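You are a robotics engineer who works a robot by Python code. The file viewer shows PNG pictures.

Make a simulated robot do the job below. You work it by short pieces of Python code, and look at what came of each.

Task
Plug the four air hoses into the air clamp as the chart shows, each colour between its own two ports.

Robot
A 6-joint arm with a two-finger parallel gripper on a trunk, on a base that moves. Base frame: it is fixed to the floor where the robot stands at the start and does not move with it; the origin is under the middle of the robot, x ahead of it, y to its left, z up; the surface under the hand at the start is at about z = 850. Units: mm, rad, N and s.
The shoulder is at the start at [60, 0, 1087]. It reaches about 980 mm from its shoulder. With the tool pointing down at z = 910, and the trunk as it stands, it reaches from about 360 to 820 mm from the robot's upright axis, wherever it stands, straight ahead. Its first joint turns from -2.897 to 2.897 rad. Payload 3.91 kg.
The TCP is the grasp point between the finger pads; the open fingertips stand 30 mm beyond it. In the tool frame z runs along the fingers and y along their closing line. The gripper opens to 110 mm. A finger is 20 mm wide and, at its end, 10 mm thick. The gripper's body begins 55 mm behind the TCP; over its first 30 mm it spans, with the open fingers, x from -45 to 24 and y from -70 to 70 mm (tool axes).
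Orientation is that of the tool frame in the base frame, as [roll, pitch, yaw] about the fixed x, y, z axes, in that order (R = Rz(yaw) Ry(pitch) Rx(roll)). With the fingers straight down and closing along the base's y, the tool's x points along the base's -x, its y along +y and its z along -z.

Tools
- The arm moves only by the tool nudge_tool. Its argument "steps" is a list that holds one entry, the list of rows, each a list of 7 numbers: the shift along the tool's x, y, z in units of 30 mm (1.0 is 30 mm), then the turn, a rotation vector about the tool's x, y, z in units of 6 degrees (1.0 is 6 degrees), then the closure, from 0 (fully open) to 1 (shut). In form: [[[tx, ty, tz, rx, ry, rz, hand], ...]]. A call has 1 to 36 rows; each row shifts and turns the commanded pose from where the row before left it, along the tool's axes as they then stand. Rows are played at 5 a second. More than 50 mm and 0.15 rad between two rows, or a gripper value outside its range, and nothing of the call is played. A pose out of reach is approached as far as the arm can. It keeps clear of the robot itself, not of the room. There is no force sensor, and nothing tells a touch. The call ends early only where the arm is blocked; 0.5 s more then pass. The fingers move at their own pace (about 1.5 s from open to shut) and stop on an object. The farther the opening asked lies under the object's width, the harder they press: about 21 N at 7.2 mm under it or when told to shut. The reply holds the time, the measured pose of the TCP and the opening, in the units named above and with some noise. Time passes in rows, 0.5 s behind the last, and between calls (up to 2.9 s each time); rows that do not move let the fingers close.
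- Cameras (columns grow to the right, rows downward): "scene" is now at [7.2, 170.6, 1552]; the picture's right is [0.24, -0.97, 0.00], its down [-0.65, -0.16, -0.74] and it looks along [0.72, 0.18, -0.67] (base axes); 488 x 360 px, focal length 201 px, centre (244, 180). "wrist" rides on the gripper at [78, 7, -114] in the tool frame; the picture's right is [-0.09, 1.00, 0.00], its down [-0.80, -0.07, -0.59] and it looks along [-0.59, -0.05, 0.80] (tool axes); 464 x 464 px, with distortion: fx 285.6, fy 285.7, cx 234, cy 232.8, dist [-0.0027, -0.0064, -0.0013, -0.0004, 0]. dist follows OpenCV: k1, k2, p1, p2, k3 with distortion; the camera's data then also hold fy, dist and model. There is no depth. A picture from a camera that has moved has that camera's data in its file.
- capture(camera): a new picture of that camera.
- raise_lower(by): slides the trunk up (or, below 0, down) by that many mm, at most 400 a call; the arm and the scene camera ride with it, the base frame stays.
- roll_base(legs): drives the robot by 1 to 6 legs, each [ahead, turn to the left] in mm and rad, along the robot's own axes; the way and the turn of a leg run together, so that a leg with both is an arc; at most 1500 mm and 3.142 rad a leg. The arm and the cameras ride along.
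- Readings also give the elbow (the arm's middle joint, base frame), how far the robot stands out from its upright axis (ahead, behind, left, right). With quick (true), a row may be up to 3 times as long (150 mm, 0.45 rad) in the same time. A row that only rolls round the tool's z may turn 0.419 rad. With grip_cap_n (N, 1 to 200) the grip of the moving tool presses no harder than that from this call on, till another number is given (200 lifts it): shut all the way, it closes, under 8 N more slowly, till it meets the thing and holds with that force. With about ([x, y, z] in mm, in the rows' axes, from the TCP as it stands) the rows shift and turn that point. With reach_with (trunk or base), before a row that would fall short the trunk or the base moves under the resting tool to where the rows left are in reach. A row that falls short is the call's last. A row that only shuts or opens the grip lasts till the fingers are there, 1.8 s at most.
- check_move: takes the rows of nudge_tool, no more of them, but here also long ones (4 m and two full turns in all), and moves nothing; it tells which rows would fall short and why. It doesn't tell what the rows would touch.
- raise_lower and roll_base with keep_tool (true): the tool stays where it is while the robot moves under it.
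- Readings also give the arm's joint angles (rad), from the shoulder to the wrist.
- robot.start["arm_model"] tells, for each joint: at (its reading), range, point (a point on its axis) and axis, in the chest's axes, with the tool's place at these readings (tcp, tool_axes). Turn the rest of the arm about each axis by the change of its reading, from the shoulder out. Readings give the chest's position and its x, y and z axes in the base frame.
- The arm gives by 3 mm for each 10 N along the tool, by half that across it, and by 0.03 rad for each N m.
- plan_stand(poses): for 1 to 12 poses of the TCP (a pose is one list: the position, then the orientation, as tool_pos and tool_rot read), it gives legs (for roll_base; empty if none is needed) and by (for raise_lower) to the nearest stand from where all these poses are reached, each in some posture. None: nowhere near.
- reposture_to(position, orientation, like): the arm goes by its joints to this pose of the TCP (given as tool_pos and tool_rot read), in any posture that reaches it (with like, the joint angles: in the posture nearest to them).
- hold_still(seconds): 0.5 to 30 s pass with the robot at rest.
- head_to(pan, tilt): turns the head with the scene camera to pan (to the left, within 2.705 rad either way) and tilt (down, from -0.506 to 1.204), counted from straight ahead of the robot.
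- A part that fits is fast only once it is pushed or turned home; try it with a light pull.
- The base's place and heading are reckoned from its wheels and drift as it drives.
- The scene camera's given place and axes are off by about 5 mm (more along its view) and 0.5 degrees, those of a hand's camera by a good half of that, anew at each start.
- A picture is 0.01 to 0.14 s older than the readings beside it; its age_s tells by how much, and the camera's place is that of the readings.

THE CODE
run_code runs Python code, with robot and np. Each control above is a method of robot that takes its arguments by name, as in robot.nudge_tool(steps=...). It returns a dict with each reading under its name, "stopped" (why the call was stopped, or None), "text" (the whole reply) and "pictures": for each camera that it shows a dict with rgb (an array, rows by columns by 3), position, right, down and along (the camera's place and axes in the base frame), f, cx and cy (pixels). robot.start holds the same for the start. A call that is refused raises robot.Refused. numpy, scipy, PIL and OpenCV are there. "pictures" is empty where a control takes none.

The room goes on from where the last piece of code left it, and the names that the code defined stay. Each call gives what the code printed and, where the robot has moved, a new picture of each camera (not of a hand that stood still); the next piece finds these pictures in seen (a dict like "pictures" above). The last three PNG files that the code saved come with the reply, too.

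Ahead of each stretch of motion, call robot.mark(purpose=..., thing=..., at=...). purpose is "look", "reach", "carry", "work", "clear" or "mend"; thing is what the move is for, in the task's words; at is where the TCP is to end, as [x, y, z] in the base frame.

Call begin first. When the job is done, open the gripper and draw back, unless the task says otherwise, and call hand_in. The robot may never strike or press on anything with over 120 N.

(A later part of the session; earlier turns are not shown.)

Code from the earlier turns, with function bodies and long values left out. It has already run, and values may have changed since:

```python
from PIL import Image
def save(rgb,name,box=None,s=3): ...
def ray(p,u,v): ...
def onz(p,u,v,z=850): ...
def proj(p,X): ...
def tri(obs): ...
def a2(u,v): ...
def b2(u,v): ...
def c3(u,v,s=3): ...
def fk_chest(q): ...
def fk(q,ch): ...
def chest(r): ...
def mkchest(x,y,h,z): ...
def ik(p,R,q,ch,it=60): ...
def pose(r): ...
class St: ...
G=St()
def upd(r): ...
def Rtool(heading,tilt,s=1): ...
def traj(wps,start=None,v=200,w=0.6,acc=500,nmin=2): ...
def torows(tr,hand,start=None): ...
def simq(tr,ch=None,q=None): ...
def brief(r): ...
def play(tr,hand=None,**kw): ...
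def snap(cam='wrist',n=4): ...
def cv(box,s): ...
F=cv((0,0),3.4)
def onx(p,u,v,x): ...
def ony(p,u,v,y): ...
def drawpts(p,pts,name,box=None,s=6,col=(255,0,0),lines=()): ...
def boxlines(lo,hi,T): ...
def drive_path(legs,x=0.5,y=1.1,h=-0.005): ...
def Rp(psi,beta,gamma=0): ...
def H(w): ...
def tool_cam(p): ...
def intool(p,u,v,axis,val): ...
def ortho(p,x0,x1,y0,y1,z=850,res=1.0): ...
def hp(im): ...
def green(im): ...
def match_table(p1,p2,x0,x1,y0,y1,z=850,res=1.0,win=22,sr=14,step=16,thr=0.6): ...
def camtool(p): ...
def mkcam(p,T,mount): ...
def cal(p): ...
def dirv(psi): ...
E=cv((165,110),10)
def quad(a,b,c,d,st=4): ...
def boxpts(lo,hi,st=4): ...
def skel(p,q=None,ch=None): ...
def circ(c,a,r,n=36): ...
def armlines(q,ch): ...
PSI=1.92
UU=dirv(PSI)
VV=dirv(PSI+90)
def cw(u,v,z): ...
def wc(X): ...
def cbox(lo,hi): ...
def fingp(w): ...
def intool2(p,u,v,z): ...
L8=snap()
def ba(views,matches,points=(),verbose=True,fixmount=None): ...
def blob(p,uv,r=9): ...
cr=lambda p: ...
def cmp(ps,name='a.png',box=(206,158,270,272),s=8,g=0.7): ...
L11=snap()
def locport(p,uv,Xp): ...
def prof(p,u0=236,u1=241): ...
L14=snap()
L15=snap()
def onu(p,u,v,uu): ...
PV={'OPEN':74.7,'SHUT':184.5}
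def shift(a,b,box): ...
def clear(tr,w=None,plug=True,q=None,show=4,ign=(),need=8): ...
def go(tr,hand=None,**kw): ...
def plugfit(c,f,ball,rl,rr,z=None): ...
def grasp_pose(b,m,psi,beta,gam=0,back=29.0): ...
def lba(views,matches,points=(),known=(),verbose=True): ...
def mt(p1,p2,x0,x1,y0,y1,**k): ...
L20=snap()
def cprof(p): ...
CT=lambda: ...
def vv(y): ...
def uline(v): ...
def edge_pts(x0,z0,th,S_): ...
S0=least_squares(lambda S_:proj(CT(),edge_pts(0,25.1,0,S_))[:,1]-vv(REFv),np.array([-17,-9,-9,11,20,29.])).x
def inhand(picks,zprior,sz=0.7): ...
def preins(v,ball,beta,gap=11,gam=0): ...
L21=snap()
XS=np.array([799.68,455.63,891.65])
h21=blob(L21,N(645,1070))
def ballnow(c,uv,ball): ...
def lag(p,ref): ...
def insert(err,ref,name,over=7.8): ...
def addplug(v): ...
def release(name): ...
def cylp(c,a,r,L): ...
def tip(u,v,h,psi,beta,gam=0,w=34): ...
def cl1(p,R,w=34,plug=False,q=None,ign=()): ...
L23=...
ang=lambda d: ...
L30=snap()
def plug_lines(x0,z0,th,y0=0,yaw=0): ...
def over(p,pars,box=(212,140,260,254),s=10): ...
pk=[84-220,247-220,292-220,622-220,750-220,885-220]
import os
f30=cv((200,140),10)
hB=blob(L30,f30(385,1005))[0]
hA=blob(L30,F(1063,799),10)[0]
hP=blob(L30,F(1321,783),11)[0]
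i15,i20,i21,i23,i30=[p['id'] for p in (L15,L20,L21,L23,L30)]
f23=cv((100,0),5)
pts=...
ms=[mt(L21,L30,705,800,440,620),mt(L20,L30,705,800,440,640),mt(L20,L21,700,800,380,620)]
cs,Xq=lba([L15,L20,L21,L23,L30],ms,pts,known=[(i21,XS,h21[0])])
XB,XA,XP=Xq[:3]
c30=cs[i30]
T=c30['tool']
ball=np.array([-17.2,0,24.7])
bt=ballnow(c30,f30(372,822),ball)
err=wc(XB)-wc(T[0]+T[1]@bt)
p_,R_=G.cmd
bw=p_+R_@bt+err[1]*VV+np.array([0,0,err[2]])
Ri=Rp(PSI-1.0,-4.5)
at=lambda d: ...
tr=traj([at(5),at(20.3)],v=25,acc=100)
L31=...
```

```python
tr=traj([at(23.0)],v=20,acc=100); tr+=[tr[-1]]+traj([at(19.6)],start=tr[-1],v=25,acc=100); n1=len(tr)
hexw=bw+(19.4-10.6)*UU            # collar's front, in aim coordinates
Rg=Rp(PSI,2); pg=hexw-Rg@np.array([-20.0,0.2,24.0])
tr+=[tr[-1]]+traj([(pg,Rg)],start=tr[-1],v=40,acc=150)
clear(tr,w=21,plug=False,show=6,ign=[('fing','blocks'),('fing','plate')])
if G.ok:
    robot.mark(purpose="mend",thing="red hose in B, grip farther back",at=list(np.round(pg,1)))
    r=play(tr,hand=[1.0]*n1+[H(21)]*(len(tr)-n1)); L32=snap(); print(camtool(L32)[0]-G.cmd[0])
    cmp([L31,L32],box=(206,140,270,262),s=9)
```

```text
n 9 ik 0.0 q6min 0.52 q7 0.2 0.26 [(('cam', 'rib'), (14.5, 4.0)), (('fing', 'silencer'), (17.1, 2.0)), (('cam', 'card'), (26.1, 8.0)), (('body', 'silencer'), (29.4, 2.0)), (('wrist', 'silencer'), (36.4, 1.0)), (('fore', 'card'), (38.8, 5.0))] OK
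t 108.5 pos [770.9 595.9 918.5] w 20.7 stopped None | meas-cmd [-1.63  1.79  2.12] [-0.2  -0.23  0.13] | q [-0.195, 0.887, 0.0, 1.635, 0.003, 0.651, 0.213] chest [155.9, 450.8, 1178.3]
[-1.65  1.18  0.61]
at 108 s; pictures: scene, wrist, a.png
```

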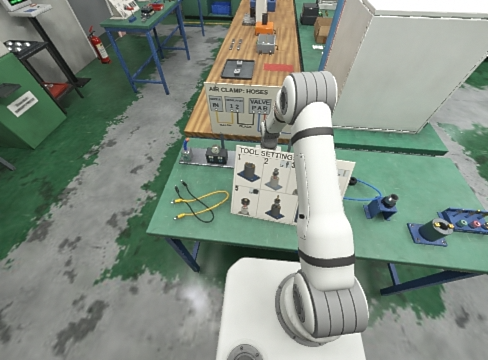

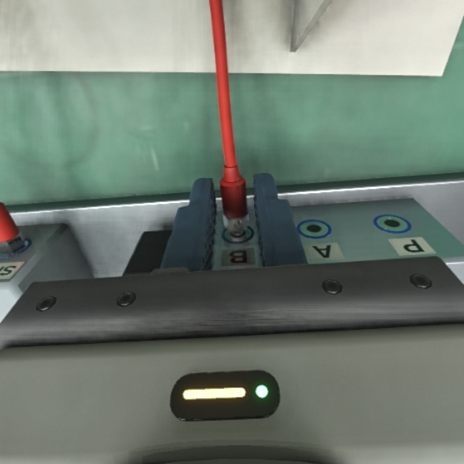

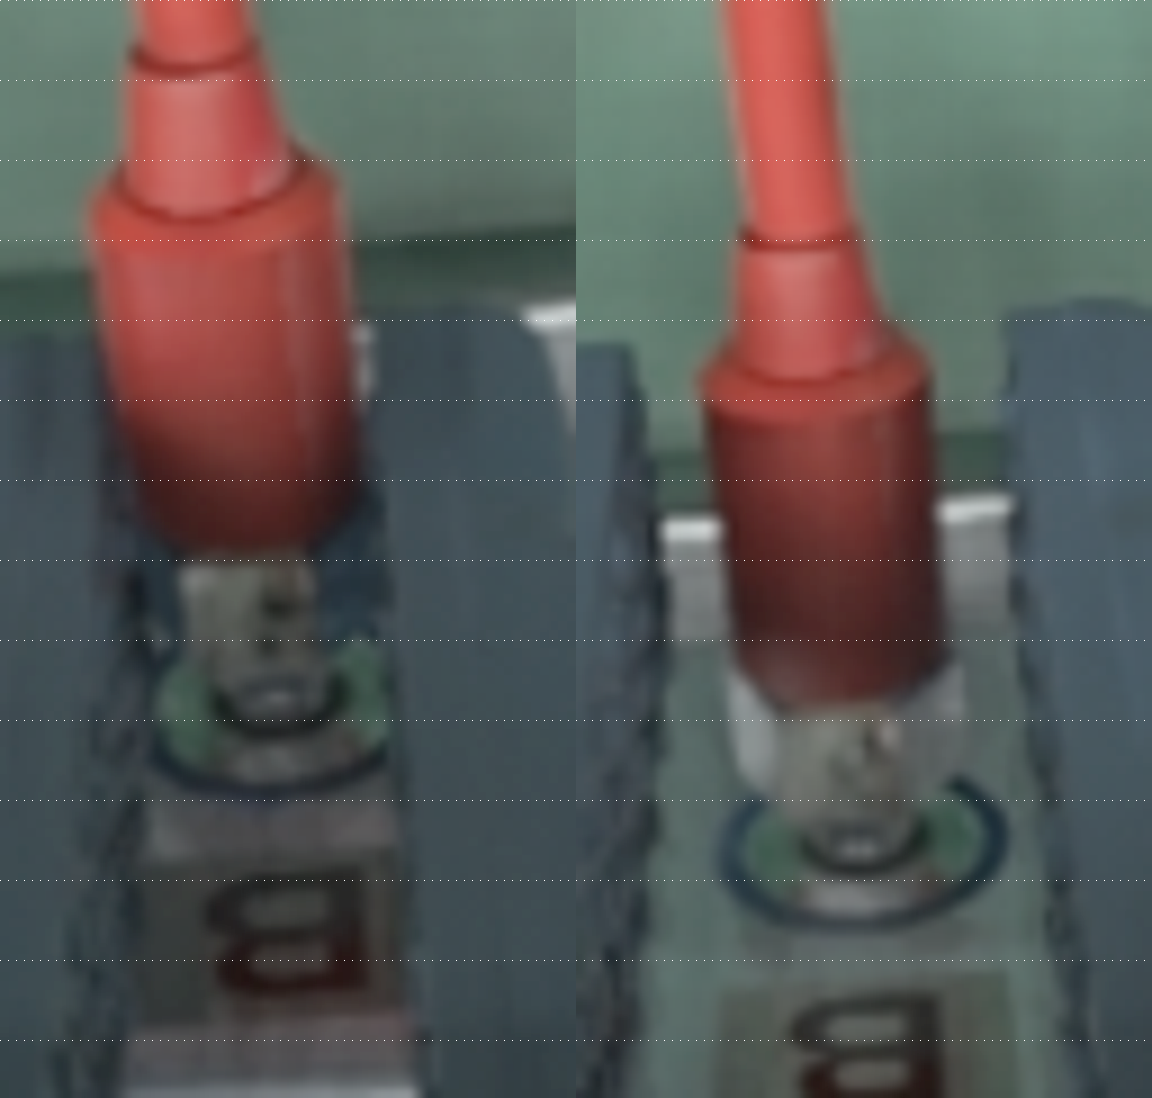

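```python
i32=L32['id']; c=cal(L32)
cs,_=lba([L32],[],[],known=[(i32,XA,blob(L32,proj(c,XA),10)[0]),(i32,XP,blob(L32,proj(c,XP),11)[0]),(i32,Xq[3],(443.2,76.3))])
T=cs[i32]['tool']; pB=T[1].T@(XB-T[0]); print('port in tool',pB)
bl,hx,th=inhand([(v/9*10-220) for v in (248,380,418,708,815)]+[np.nan],pB[2]+0.8,0.3)
seat=hx[0]-pB[0]; print('gap',seat)
def pushhome(p0,seat,ref,over=7.8):
    ps=[]; G.p0=p0; G.seat=seat
    play(traj([(p0+(seat+over)*UU,None)],v=20,acc=100)); ps.append(snap()); l=lag(ps[-1],ref); print('lag pushed',round(l,1),'-> past seat by',round(over-l,1))
    if over-l<-1.8: cmp(ps); print('NOT HOME?'); return ps
    play(traj([(p0+(seat-3.5)*UU,None)],v=25,acc=100)); ps.append(snap()); l=lag(ps[-1],ref); print('lag pulled',round(l,1))
    cmp(ps,box=(218,200,260,262),s=12); return ps
robot.mark(purpose="work",thing="red hose into the valve's B port",at=list(np.round(G.cmd[0]+seat*UU,1)))
r=play([G.cmd],hand=1.0)
I3=pushhome(G.cmd[0]+pB[1]*VV,seat,T[0]-L32['cmd'][0])
```

```text
41 [ 0.49 -0.06 -0.73] [-0.17 -0.09  0.15] vs cmd [-1.16  1.12 -0.12] [-0.44 -0.34  0.26]
port in tool [-25.1   -0.01  24.83]
x0 0.84 z0 25.64 nose-down in tool -0.4 deg ball [-29.79   0.    25.42] hex [-19.18   0.    25.5 ] res [-0.12 -0.39  0.6   0.13 -0.08  0.04]
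gap 5.923488252747287
t 109.2 pos [770.9 595.9 918.3] w 12.6 stopped None | meas-cmd [-1.63  1.79  1.92] [-0.2  -0.23  0.13] | q [-0.195, 0.887, 0.0, 1.635, 0.003, 0.651, 0.211] chest [156.0, 450.8, 1178.3]
t 110.4 pos [778.1 596.8 917.7] w 12.6 stopped None | meas-cmd [-8.15  2.24  1.32] [-0.46  0.74  0.02] | q [-0.192, 0.908, 0.0, 1.592, 0.007, 0.693, 0.206] chest [154.3, 451.2, 1178.7]
lag pushed 6.6 -> past seat by 1.2
t 111.4 pos [777.4 597.1 917.6] w 12.5 stopped None | meas-cmd [2.45 2.92 1.22] [-0.24 -0.63 -0.04] | q [-0.195, 0.892, 0.0, 1.623, 0.0, 0.649, 0.216] chest [157.5, 451.6, 1178.8]
lag pulled -3.0
at 111 s; pictures: scene, wrist, a.png
```

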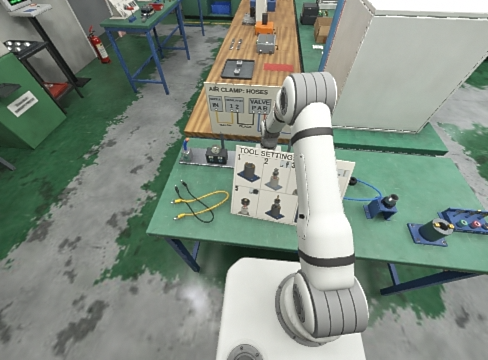

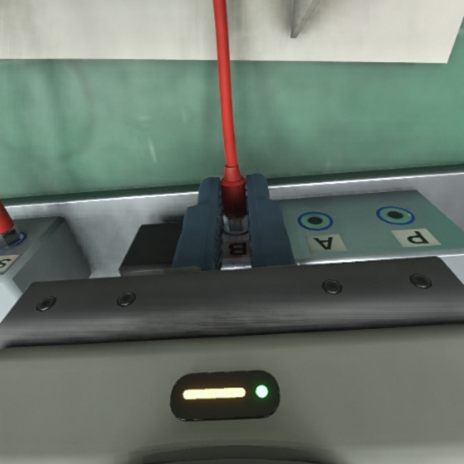

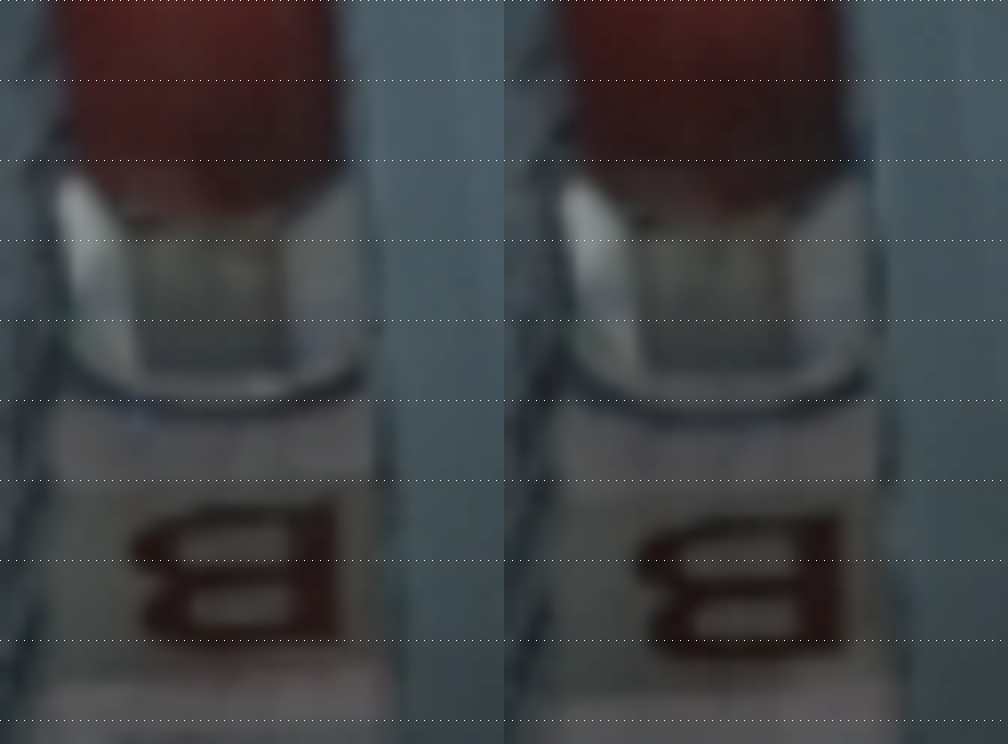

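```python
addplug(PV['B'])
for p in (L14,L11):
    print([onz(cal(p),*uv,z=853) for uv in ([(2,211),(60,236),(108,274)] if p is L14 else [(10,218),(60,240),(108,274)])])
pn,t1=release("red hose in the valve's B port")
t2=traj([(pn+[-2,0,22],Rp(PSI,6)),(cw(-20,240,948),Rp(PSI,8)),(cw(-12,90,962),Rp(8,6)),((872,240,1000),Rp(18,0))],start=t1[-1],v=180)
clear(t2,w=28,plug=False,show=6,need=5.5)
if G.ok:
    r=play(t1,hand=[1.0]*(len(t1)-1)+[H(28)])
    robot.mark(purpose="reach",thing="blue hose, second plug",at=[900,250,881])
    r=play(t2); L33=snap(); C33=cal(L33); print(camtool(L33)[0]-G.cmd[0])
    save(L33['rgb'],'a.png',(0,0,464,280),3.4)
```

```text
[array([809.19, 174.93, 853.  ]), array([833.97, 207.69, 853.  ]), array([876.84, 231.67, 853.  ])]
[array([808.18, 177.23, 853.  ]), array([830.13, 205.96, 853.  ]), array([868.09, 231.97, 853.  ])]
n 14 ik 0.0 q6min 0.71 q7 -0.63 0.19 [(('fing', 'plugs'), (4.6, 0.5)), (('fing', 'blocks'), (7.6, 0.0)), (('cam', 'card'), (20.2, 2.0)), (('fing', 'silencer'), (25.2, 0.0)), (('cam', 'rib'), (29.8, 0.0)), (('fing', 'plate'), (33.6, 0.0))] TIGHT
at 111 s; pictures: none, as the robot has not moved
```

```python
clear(t2,w=30,plug=False,show=3,need=5)
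if G.ok:
    robot.mark(purpose="clear",thing="red hose in the valve's B port",at=list(np.round(pn+[0,0,22],1)))
    r=play(t1,hand=[1.0]*(len(t1)-1)+[H(30)])
    robot.mark(purpose="reach",thing="blue hose, second plug",at=[900,250,881])
    r=play(t2); L33=snap(); C33=cal(L33); print(camtool(L33)[0]-G.cmd[0])
    save(L33['rgb'],'a.png',(0,0,464,280),3.4)
```

```text
n 14 ik 0.0 q6min 0.71 q7 -0.63 0.19 [(('fing', 'plugs'), (4.8, 0.5)), (('fing', 'blocks'), (7.6, 0.0)), (('cam', 'card'), (20.2, 2.0))] TIGHT
at 111 s; pictures: none, as the robot has not moved
```

```python
t2=traj([(pn+[-2,0,30],Rp(PSI,8)),(cw(-20,240,950),Rp(PSI,8)),(cw(-12,90,962),Rp(8,6)),((872,240,1000),Rp(18,0))],start=t1[-1],v=180,acc=300)
clear(t2,w=30,plug=False,show=4,need=5)
if G.ok:
    robot.mark(purpose="clear",thing="red hose in the valve's B port",at=list(np.round(pn+[0,0,30],1)))
    r=play(t1,hand=[1.0]*(len(t1)-1)+[H(30)])
    robot.mark(purpose="reach",thing="blue hose, second plug",at=[900,250,881])
    r=play(t2); L33=snap(); C33=cal(L33); print(camtool(L33)[0]-G.cmd[0])
    save(L33['rgb'],'a.png',(0,0,464,280),3.4)
```

```text
n 15 ik 0.0 q6min 0.69 q7 -0.63 0.19 [(('fing', 'plugs'), (6.4, 0.0)), (('fing', 'blocks'), (7.1, 0.0)), (('cam', 'card'), (19.6, 3.0)), (('fing', 'silencer'), (24.7, 0.0))] OK
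t 112.5 pos [777.8 596.8 917.4] w 29.7 stopped None | meas-cmd [-0.65  2.5   1.02] [ 0.15 -0.1  -0.11] | q [-0.19, 0.899, 0.0, 1.611, 0.016, 0.665, 0.199] chest [155.3, 450.6, 1178.0]
t 115.9 pos [ 868.6  241.1 1001.7] w 29.7 stopped None | meas-cmd [-3.4  1.1  1.7] [0.03 0.01 0.08] | q [0.367, 0.977, 0.0, 1.15, 0.0, 1.014, -0.63] chest [155.2, 450.6, 1178.0]
[-2.1   1.61  1.06]
at 116 s; pictures: scene, wrist, a.png
```

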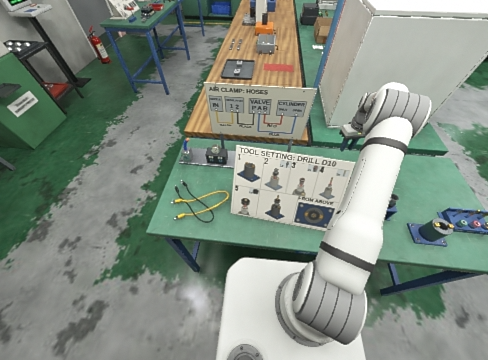

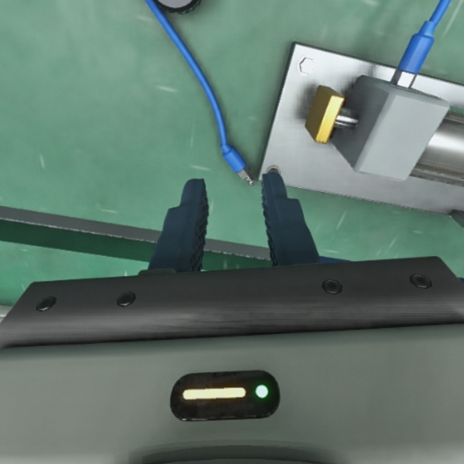

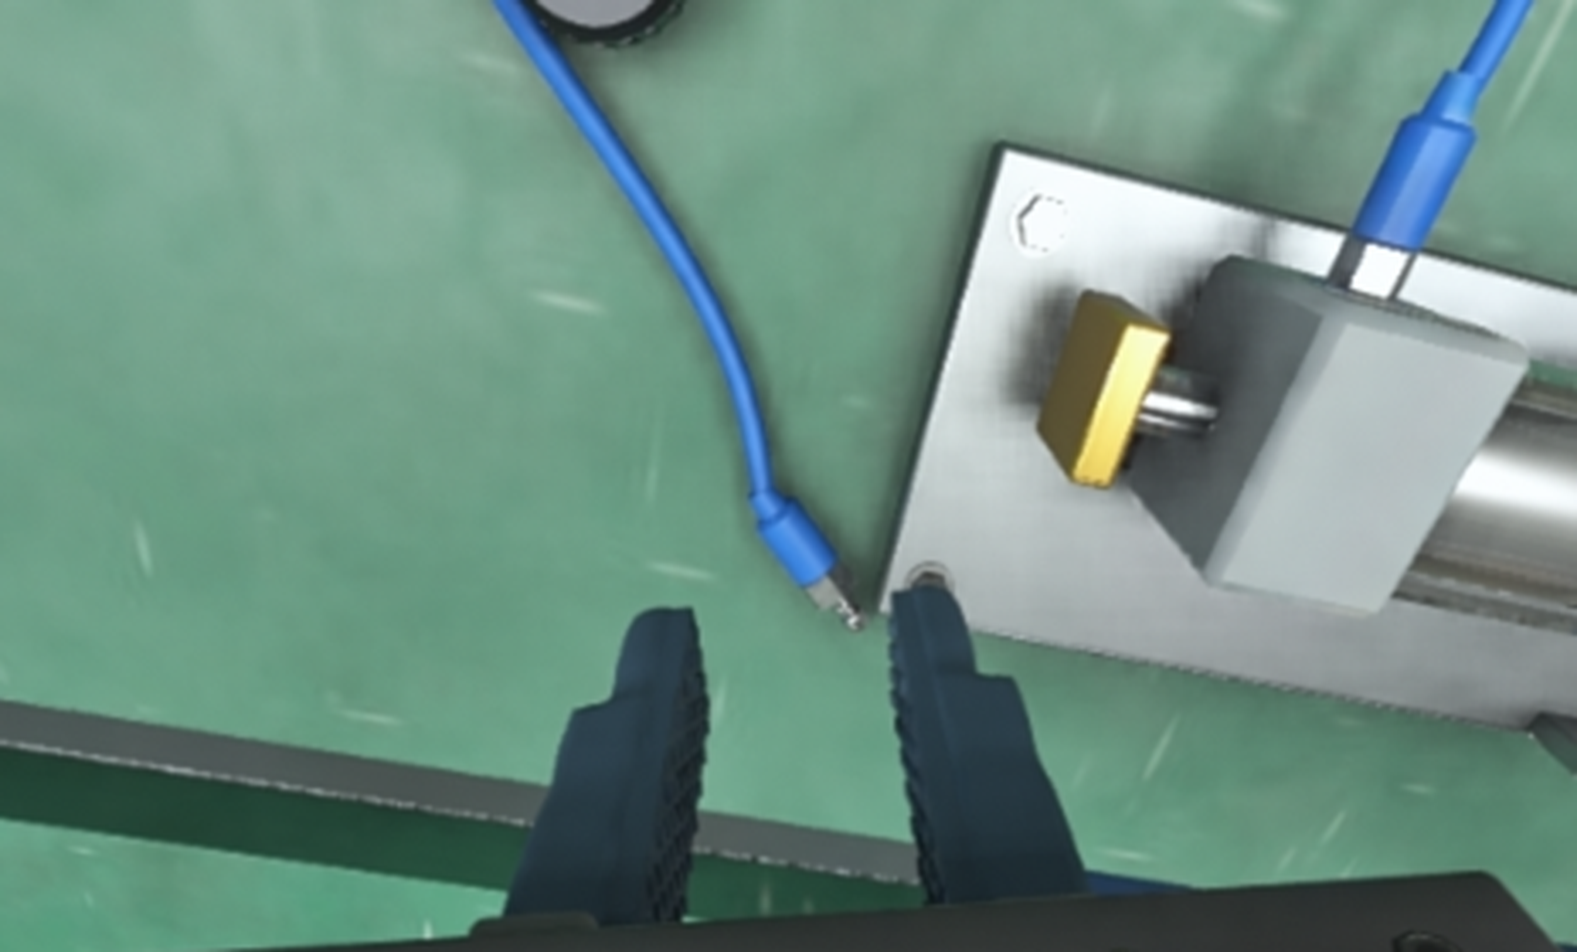

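```python
save(L33['rgb'],'b.png',(205,130,275,200),18)
b,m,psi=plugfit(C33,F,(853,619),(759,531),(798,504)); print(wc(b),wc(m))
print('plate end',wc(onz(C33,*F(1001,146),z=861.4)),wc(onz(C33,*F(881,606),z=861.4)),'nut edge',onz(C33,*F(598,28),z=871),'hose',onz(C33,*F(510,5),z=853))
print('jaw',[wc(onz(C33,*F(*uv),z=905)) for uv in [(1130,325),(1168,335),(1108,487),(1078,480)]],'cap',[wc(onz(C33,*F(*uv),z=920)) for uv in [(1330,312),(1208,580)]])
for beta in (0,3,5):
    tcp,Rg=grasp_pose(b,m,psi,beta); qq,e=ik(tcp,Rg,G.r['joint angles'],chest(G.r)); print(beta,qq,round(e,2),cl1(tcp,Rg,w=24))
for beta in (0,3,5):
    bl=np.array([-30.5,0,24.5]); print(beta,cl1(*preins(PV['A'],bl,beta),w=13),cl1(*preins(PV['A'],bl,beta,gap=-10.6),w=13))
```

```text
ball [915.86 269.5  856.44] rear [891.26 241.76 856.44] len 37.07 dia 13.09 psi 48.4
[116.95  -5.42 856.44] [ 91.43 -32.32 856.44]
plate end [ -1.24  -0.62 861.4 ] [109.12   0.62 861.4 ] nut edge [797.31 184.68 871.  ] hose [797.8  163.41 853.  ]
jaw [array([ 21.27,  25.69, 905.  ]), array([ 21.49,  33.82, 905.  ]), array([ 52.52,  33.76, 905.  ]), array([ 52.35,  26.81, 905.  ])] cap [array([ 10.09,  55.39, 920.  ]), array([ 63.07,  56.63, 920.  ])]
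tcp [896.83 248.04 881.04] lowest finger corner above table 2.4
0 [ 0.35  1.24  0.    0.96 -0.    0.94 -1.14] 0.03 [(3.5, 'fing', 'plate'), (22.7, 'body', 'blocks'), (37.9, 'fing', 'blocks'), (72.6, 'body', 'plugs')]
tcp [897.68 248.99 880.85] lowest finger corner above table 1.73
3 [ 0.33  1.26  0.    0.92 -0.06  0.99 -1.09] 0.02 [(3.3, 'fing', 'plate'), (19.8, 'body', 'blocks'), (37.9, 'fing', 'blocks'), (72.4, 'body', 'plugs')]
tcp [898.24 249.62 880.69] lowest finger corner above table 1.29
5 [ 0.32  1.27  0.    0.9  -0.09  1.02 -1.06] 0.02 [(3.3, 'fing', 'plate'), (18.1, 'body', 'blocks'), (37.9, 'fing', 'blocks'), (71.9, 'body', 'plate')]
0 [(0.3, 'cam', 'rib'), (3.9, 'cam', 'card'), (18.0, 'fing', 'plugs'), (25.0, 'fore', 'card')] [(9.2, 'cam', 'rib'), (10.2, 'fing', 'blocks'), (18.0, 'fing', 'plugs'), (22.4, 'cam', 'card')]
3 [(0.4, 'cam', 'rib'), (7.3, 'cam', 'card'), (18.6, 'fing', 'plugs'), (30.3, 'fing', 'blocks')] [(8.8, 'fing', 'blocks'), (18.6, 'fing', 'plugs'), (19.0, 'cam', 'rib'), (25.9, 'fing', 'plate')]
5 [(4.9, 'cam', 'rib'), (10.0, 'cam', 'card'), (19.0, 'fing', 'plugs'), (29.3, 'fing', 'blocks')] [(7.8, 'fing', 'blocks'), (18.9, 'fing', 'plugs'), (24.7, 'fing', 'silencer'), (25.6, 'cam', 'rib')]
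at 116 s; pictures: b.png
```

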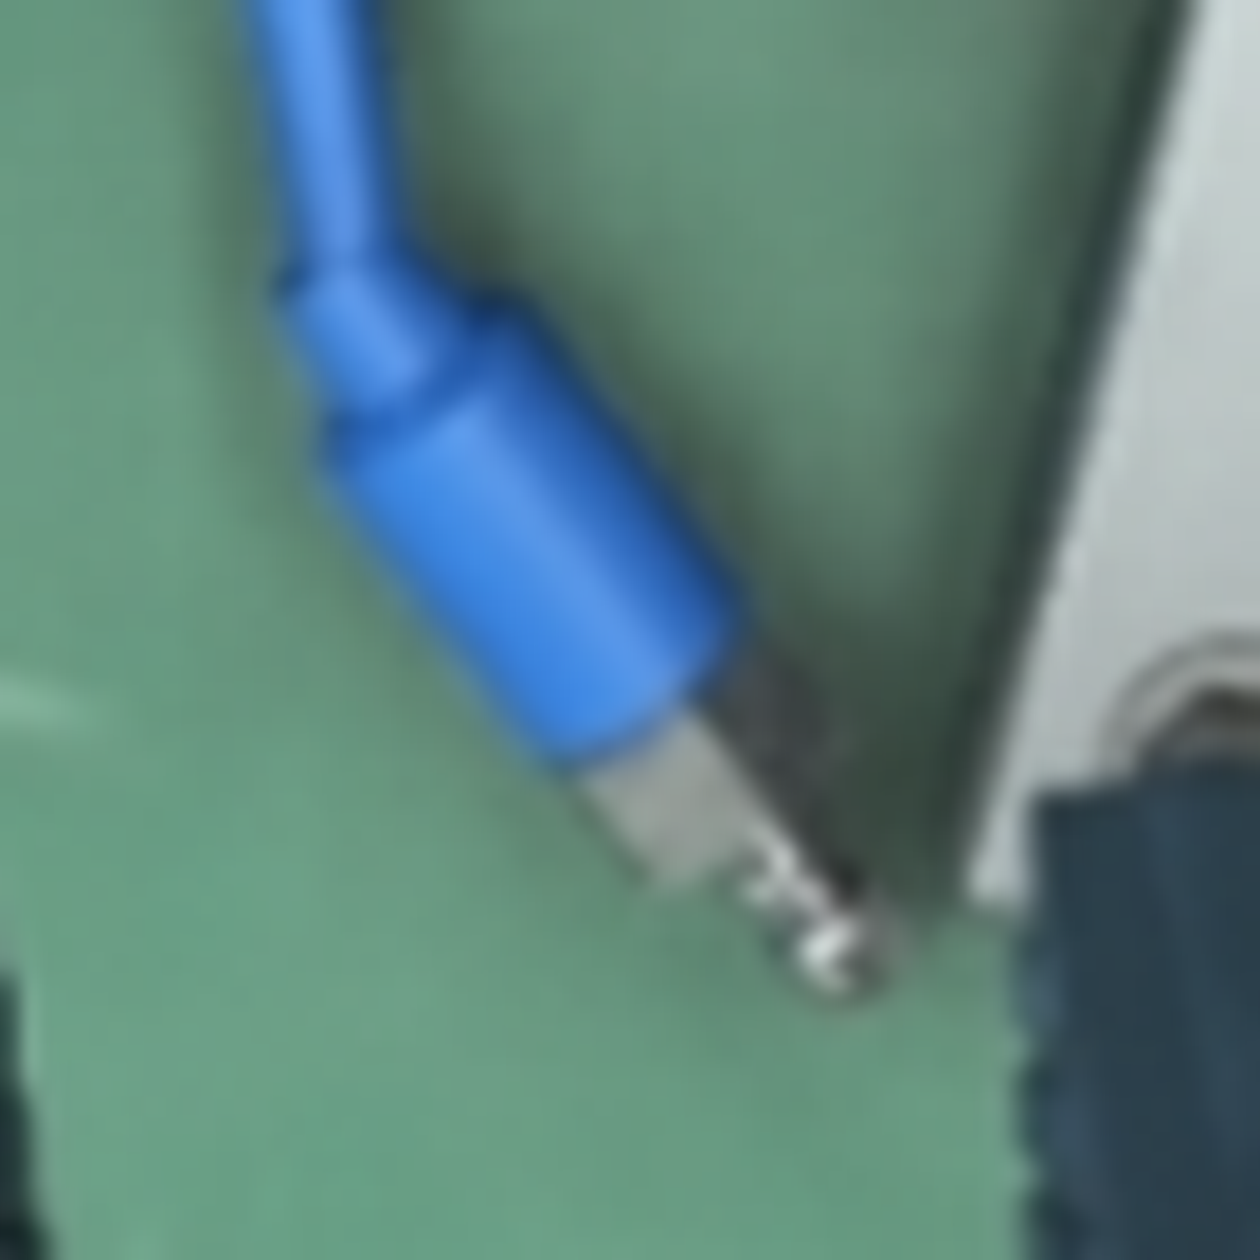

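```python
f33=cv((205,130),18)
b,m,psi=plugfit(C33,f33,(848,950),(325,462),(528,312))
def gpose(b,m,psi,beta,side=0,back=29.5,h=1.2,zc=7.0):
    R=Rp(psi,beta); pl=(b+m)/2+dirv(psi)*(37.5/2-back)+side*dirv(psi+90); pl[2]=G.tz+zc
    zt=29.2-(zc-h-10*abs(np.sin(np.radians(beta))))/np.cos(np.radians(beta)); return pl-zt*R[:,2],R
off=np.array([-2.0,1.4,0.3])
tcp,Rg=gpose(b,m,psi,8,side=-1.5); print(tcp,cl1(tcp,Rg,w=24))
tr=traj([(tcp-off+[0,0,21],Rg)],v=140,acc=350); clear(tr,w=24,plug=False)
if G.ok:
    r=play(tr,hand=np.linspace(G.hand,H(24),len(tr))); L34=snap(); C34=cal(L34); print(camtool(L34)[0]-G.cmd[0])
    drawpts(C34,[b,m],'a.png',(165,110,305,240),10)
```

```text
ball [916.24 270.74 856.44] rear [890.59 241.24 856.44] len 39.1 dia 13.15 psi 49.0
[899.75 249.49 880.95] [(4.4, 'fing', 'plate'), (17.3, 'body', 'blocks'), (39.1, 'fing', 'blocks'), (70.6, 'body', 'plate')]
n 7 ik 0.0 q6min 1.03 q7 -1.04 -0.65 [(('fing', 'plate'), (11.4, 6.0)), (('body', 'blocks'), (35.9, 6.0)), (('fing', 'blocks'), (39.6, 4.0)), (('wrist', 'blocks'), (72.8, 6.0))] OK
t 117.8 pos [900.2 249.2 903.7] w 23.5 stopped None | meas-cmd [-1.55  1.11  2.05] [ 0.04  0.08 -0.33] | q [0.307, 1.251, 0.0, 0.873, -0.141, 1.086, -1.035] chest [155.3, 450.6, 1178.0]
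[-2.31  0.41  0.57]
at 118 s; pictures: scene, wrist, a.png
```

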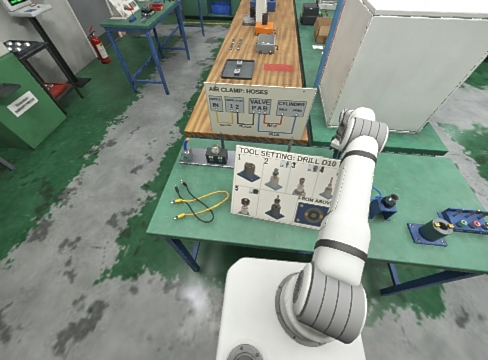

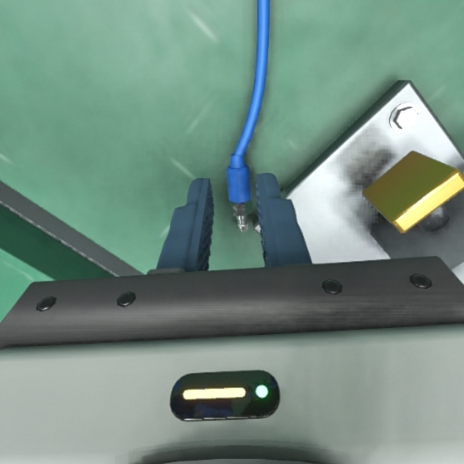

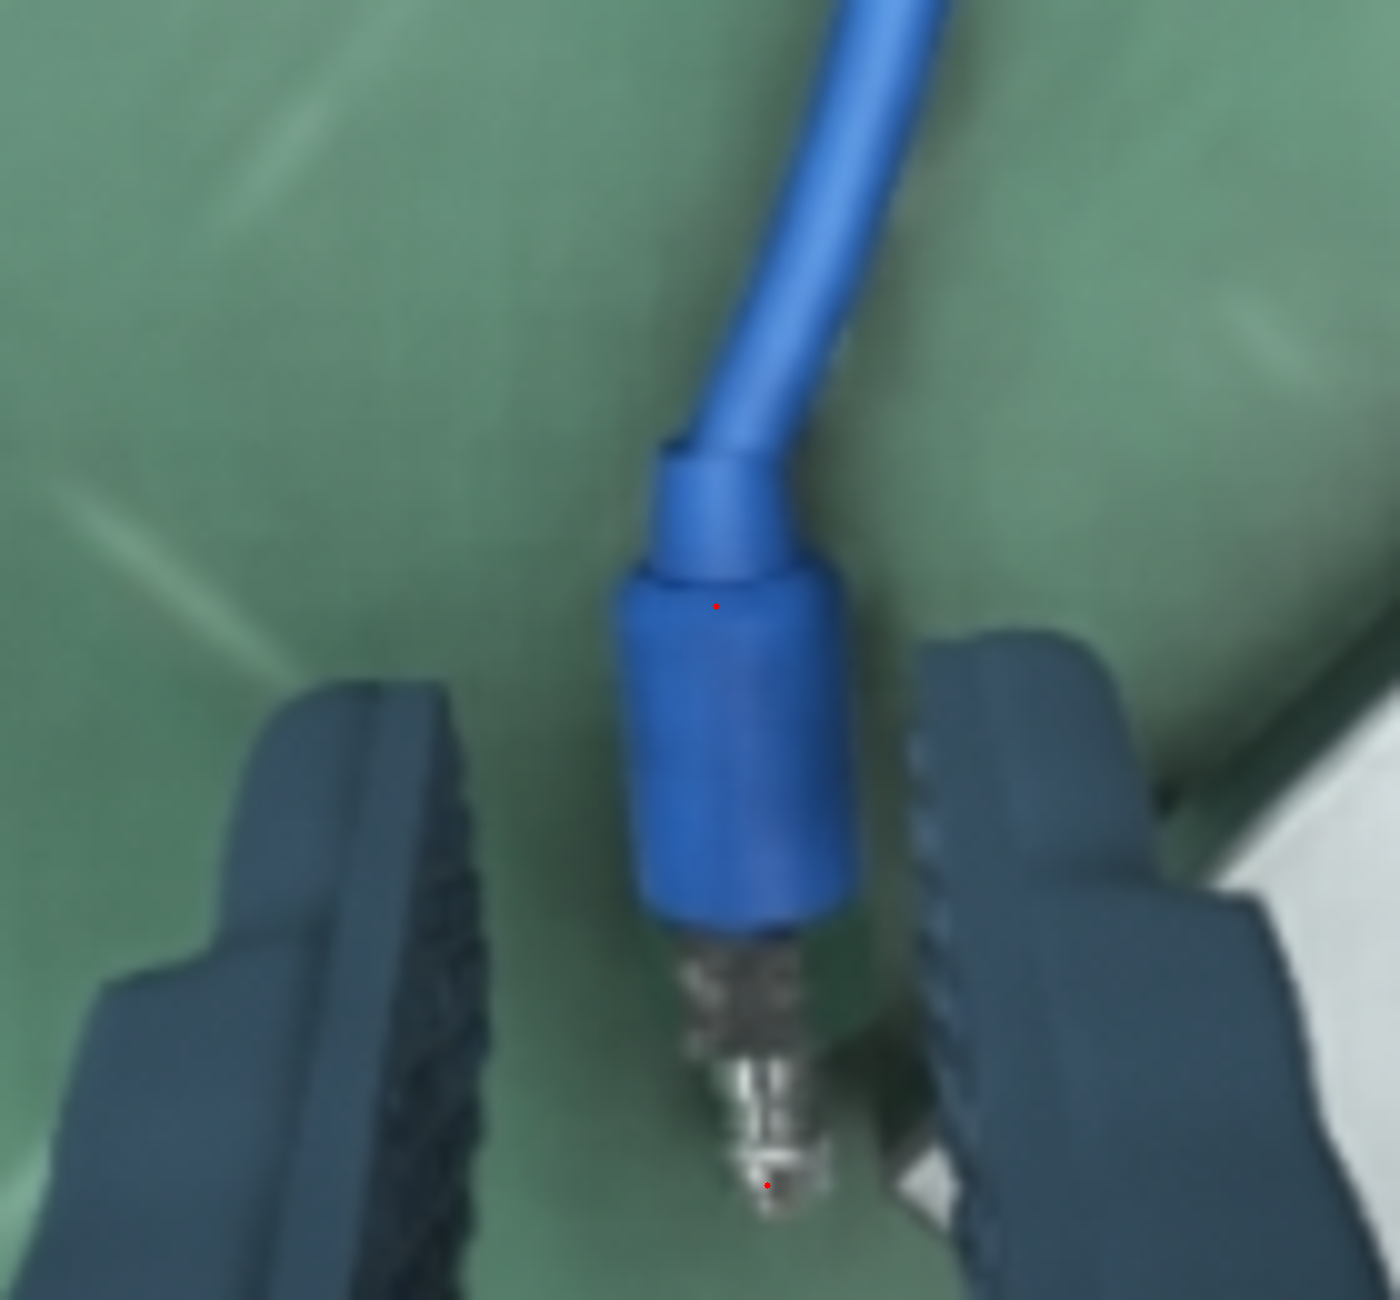

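```python
i33,i34=L33['id'],L34['id']
ms=[mt(L33,L34,790,990,100,275)]
cs,Xq2=lba([L33,L34],ms,[[(i33,f33(848,950)),(i34,E(775,1165))],[(i33,f33(426,387)),(i34,E(728,592))],[(i33,F(1001,146)),(i34,(399.5,80.3))]])
c=cs[i34]; b,m,psi=plugfit(c,E,(775,1165),(617,603),(840,582)); off=c['tool'][0]-L34['cmd'][0]
tcp,Rg=gpose(b,m,psi,8,side=-1.2); print(tcp,off,cl1(tcp,Rg,w=23.5))
def grab(tcp,Rg,off,w,need=3.5):
    tr=traj([(tcp-off,Rg)],v=80,acc=250); clear([(p+off,R) for p,R in tr],w=w,plug=False,need=need); assert G.ok
    tr=tr+[tr[-1],tr[-1]]
    play(tr,hand=[G.hand]*(len(tr)-1)+[1.0]); p=snap(); print(camtool(p)[0]-G.cmd[0]); cmp([L8,p],box=(212,162,260,254),s=10); return p
L35=grab(tcp,Rg,off,23.5)
```

```text
matches 44 45 83
44 [-0.63 -0.12 -0.47] [-0.01 -0.02  0.05] vs cmd [-2.73  1.49  0.6 ] [-0.   -0.07  0.17]
45 [0.63 0.12 0.28] [ 0.01  0.06 -0.05] vs cmd [-1.68  0.53  0.85] [ 0.05  0.01 -0.32]
pt 0 [915.95 270.75 855.27] [117.07  -4.17 855.27] [[-0.0, -0.0], [-0.0, 0.0]]
pt 1 [890.17 241.35 855.94] [ 90.33 -32.7  855.94] [[0.2, 0.2], [-0.0, -0.2]]
pt 2 [796.9  271.37 851.69] [ -1.89   0.43 851.69] [[-0.5, -0.4], [0.1, 0.4]]
ball [915.52 270.31 856.44] rear [890.16 241.38 856.44] len 38.48 dia 13.36 psi 48.8
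[898.93 249.56 880.95] [-1.68  0.53  0.85] [(4.4, 'fing', 'plate'), (16.9, 'body', 'blocks'), (38.7, 'fing', 'blocks'), (70.6, 'body', 'plate')]
n 3 ik 0.0 q6min 1.06 q7 -1.04 -1.03 [(('fing', 'plate'), (4.4, 2.0)), (('body', 'blocks'), (16.9, 2.0)), (('fing', 'blocks'), (38.7, 2.0)), (('wrist', 'blocks'), (55.8, 2.0))] OK
t 119.5 pos [899.6 250.3 880.7] w 12.7 stopped None | meas-cmd [-1.    1.27  0.6 ] [ 0.04  0.08 -0.1 ] | q [0.307, 1.285, 0.0, 0.866, -0.143, 1.058, -1.028] chest [155.3, 450.6, 1178.0]
[-1.66  1.32  1.1 ]
at 120 s; pictures: scene, wrist, a.png
```

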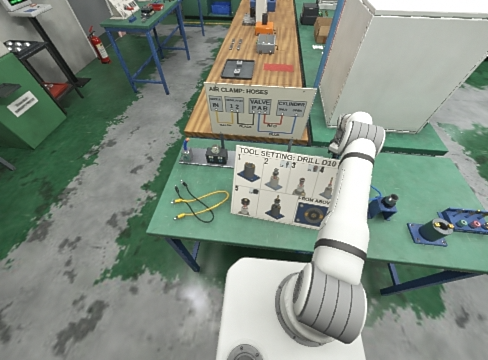

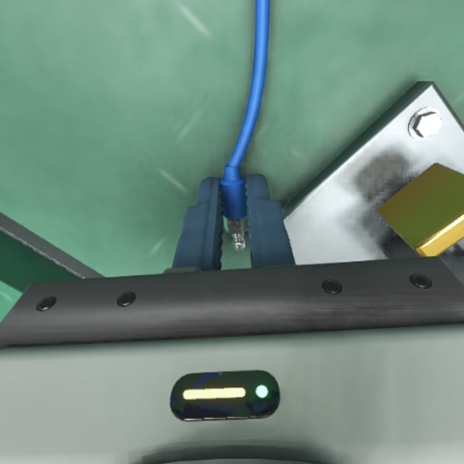

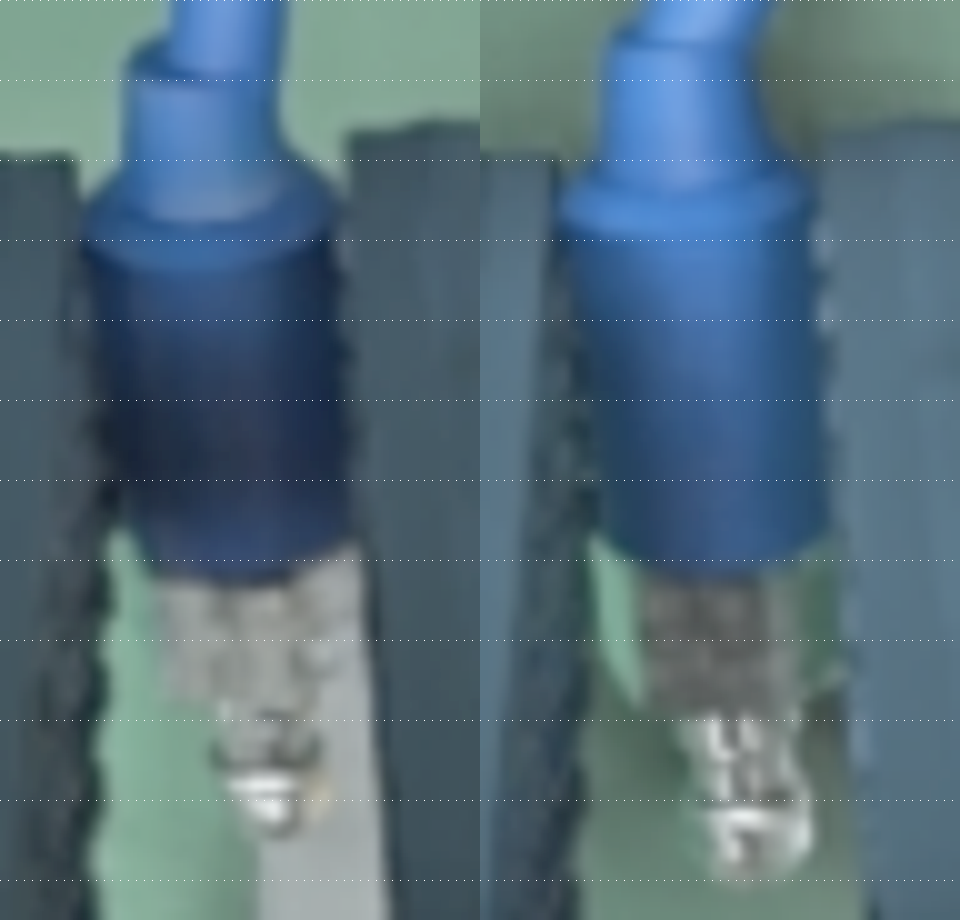

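```python
i35=L35['id']; cs,_=lba([L34,L35],[mt(L34,L35,790,990,100,275)],[],verbose=False); T=cs[i35]['tool']
gc=b-30.6*dirv(psi); zp=(T[1].T@(gc-T[0]))[2]; print('z prior',zp)
ball,hexf,th=inhand([43,190,233,575,715,885],zp)
g0=G.cmd[0]
tr=traj([(g0+[-12,-10,60],Rp(50,8)),((835,240,1030),Rp(56,8)),((778,300,1065),Rp(62,8))],v=150,acc=350)
robot.mark(purpose="carry",thing="blue hose to the valve's A port",at=list(np.round(cw(-14,370,916),1)))
r=go(tr)
robot.capture(camera='wrist');robot.capture(camera='wrist'); L36=snap(n=2); S9=snap('scene',2)
save(L36['rgb'],'a.png',(0,0,464,280),3.4); save(S9['rgb'],'b.png',(320,130,440,240),9)
```

```text
matches 45 46 80
z prior 24.30830207656397
x0 0.37 z0 24.98 nose-down in tool -9.6 deg ball [-29.84   0.    19.89] hex [-19.37   0.    21.65] res [-1.1  -0.06 -0.31  2.21 -0.59 -0.58  0.96]
n 11 ik 0.0 q6min 0.94 q7 -1.21 -1.04 [(('plug', 'plate'), (5.6, 0.0)), (('fing', 'plate'), (10.5, 0.0)), (('body', 'blocks'), (22.7, 0.0)), (('fing', 'blocks'), (46.2, 0.0))] TIGHT
Traceback (most recent call last):
  File "code79", line 8, in <module>
    r=go(tr)
  File "code40", line 30, in go
    clear(tr,**kw); assert G.ok,'too tight'; return play(tr,hand)
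                           ^^^^
AssertionError: too tight
at 120 s; pictures: none, as the robot has not moved
```

```python
r=go(tr,need=5)
robot.capture(camera='wrist');robot.capture(camera='wrist'); L36=snap(n=2); S9=snap('scene',2)
save(L36['rgb'],'a.png',(0,0,464,280),3.4); save(S9['rgb'],'b.png',(320,130,440,240),9)
```

```text
n 11 ik 0.0 q6min 0.94 q7 -1.21 -1.04 [(('plug', 'plate'), (5.6, 0.0)), (('fing', 'plate'), (10.5, 0.0)), (('body', 'blocks'), (22.7, 0.0)), (('fing', 'blocks'), (46.2, 0.0))] OK
t 122.2 pos [ 777.1  301.7 1065. ] w 12.7 stopped None | meas-cmd [-0.9  1.7  0. ] [-0.04 -0.15 -0.12] | q [0.272, 0.661, 0.0, 1.585, -0.166, 0.937, -1.197] chest [155.3, 450.6, 1178.0]
at 122 s; pictures: scene, wrist, a.png, b.png
```

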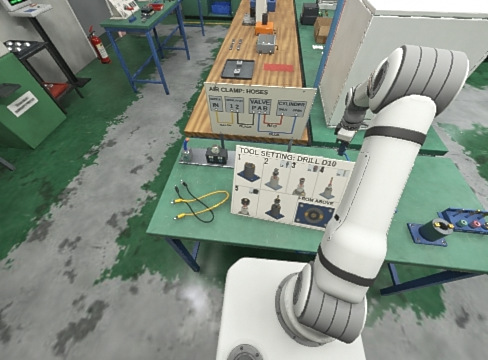

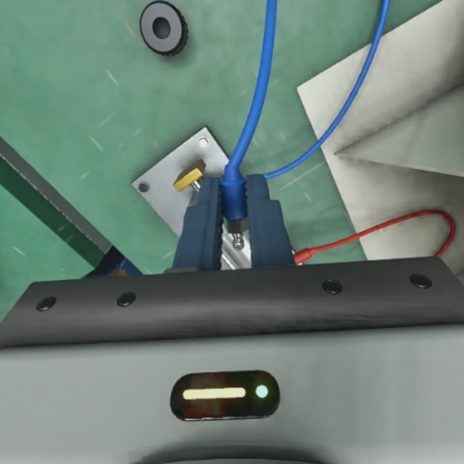

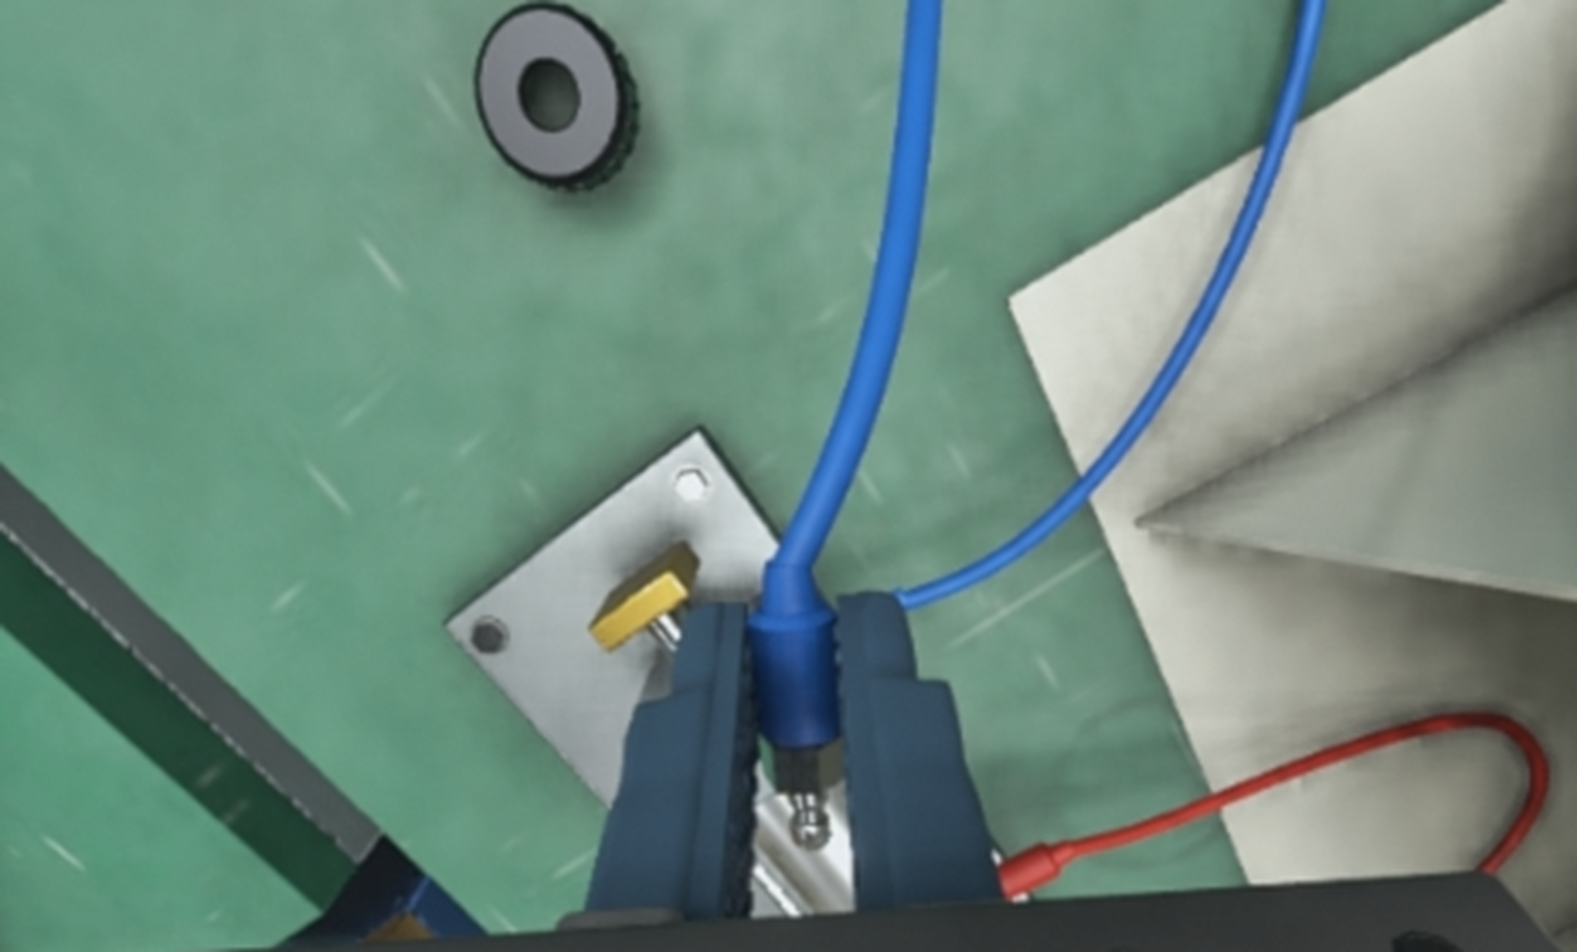

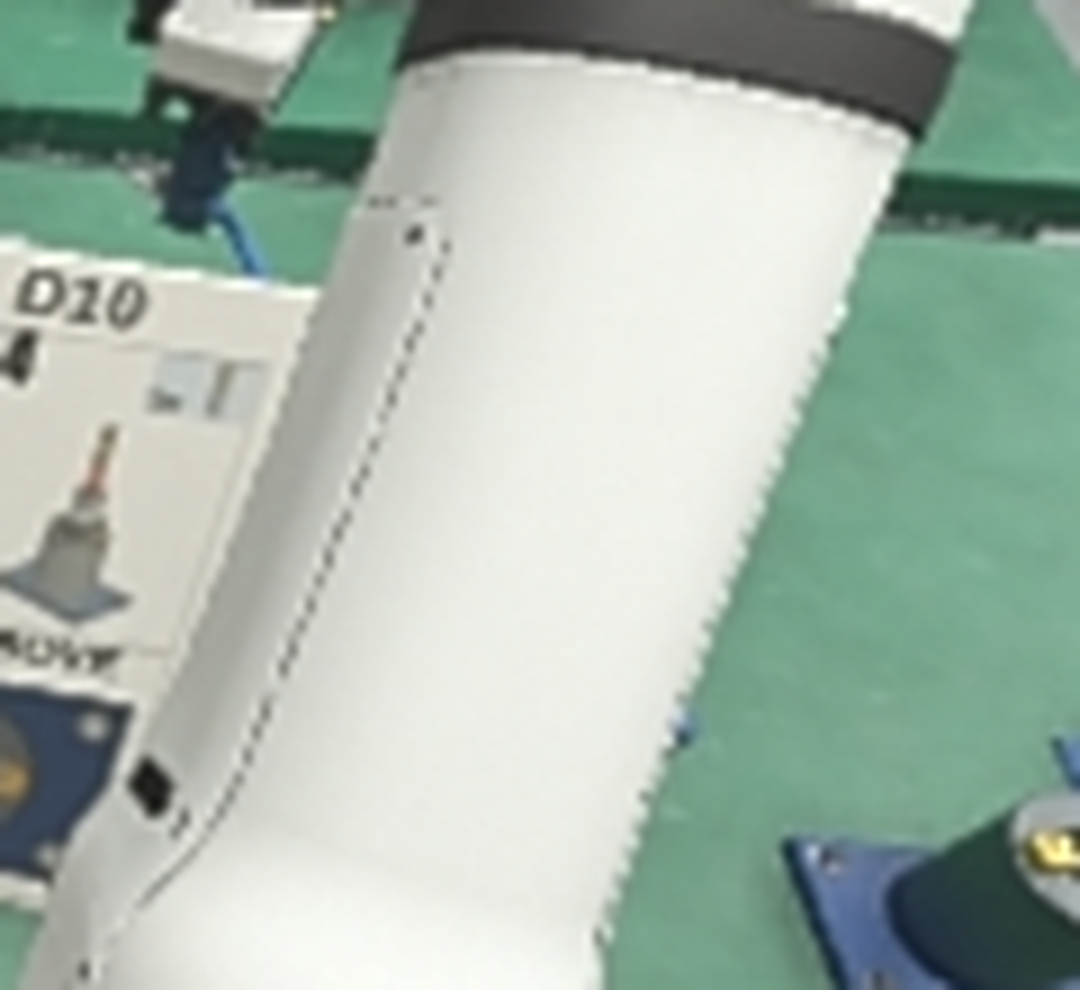

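```python
print('nut',onz(cal(L36),*F(549,94),z=871))
ball=np.array([-29.7,0.1,20.1]); off=np.array([-1.3,1.0,-0.3])
Ri=Rp(PSI,9,4); pre=XA-10.5*UU-Ri@ball-off
tr=traj([((778,430,1010),Rp(55,9)),((772,545,965),Rp(42,10)),(cw(-25,362,946),Rp(20,12,3)),(pre,Ri)],v=140,acc=300)
clear([(p+off,R) for p,R in tr],show=7,need=7.5)
if G.ok:
    r=play(tr); robot.capture(camera='wrist'); L37=snap(); C37=cal(L37); print(camtool(L37)[0]-G.cmd[0])
    drawpts(C37,[XA],'a.png',(200,160,280,275),10); save(L37['rgb'],'b.png',(0,0,464,280),3.4)
```

```text
nut [780.14 180.8  871.  ]
n 19 ik 0.0 q6min 0.85 q7 -1.18 0.33 [(('plug', 'blocks'), (6.2, 13.0)), (('cam', 'card'), (9.4, 13.5)), (('fing', 'blocks'), (17.2, 11.5)), (('fing', 'plugs'), (18.1, 15.5)), (('cam', 'rib'), (22.0, 18.0)), (('plug', 'plate'), (22.4, 18.0)), (('plug', 'plugs'), (22.6, 12.5))] TIGHT
at 122 s; pictures: none, as the robot has not moved
```

```python
tr=traj([((778,430,1010),Rp(55,9)),((768,545,968),Rp(50,10)),(cw(-27,364,946),Rp(38,12,3)),(cw(-30,372,925),Rp(14,11,4)),(pre,Ri)],v=140,acc=300)
clear([(p+off,R) for p,R in tr],show=5,need=7.5)
if G.ok:
    r=play(tr); robot.capture(camera='wrist'); L37=snap(); C37=cal(L37); print(camtool(L37)[0]-G.cmd[0])
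    drawpts(C37,[XA],'a.png',(200,160,280,275),10); save(L37['rgb'],'b.png',(0,0,464,280),3.4)
```

```text
n 21 ik 0.0 q6min 0.85 q7 -1.18 0.33 [(('plug', 'blocks'), (7.6, 20.0)), (('cam', 'card'), (9.9, 14.5)), (('fing', 'plugs'), (18.5, 20.0)), (('fing', 'blocks'), (18.6, 11.5)), (('cam', 'rib'), (21.3, 18.5))] OK
t 126.9 pos [756.9 641.6 916.7] w 12.7 stopped None | meas-cmd [-1.79  1.12  1.1 ] [ 0.12  0.02 -0.3 ] | q [-0.286, 0.944, 0.0, 1.518, -0.023, 0.85, 0.333] chest [155.4, 450.6, 1178.0]
[-0.65  1.74 -0.86]
at 127 s; pictures: scene, wrist, a.png, b.png
```

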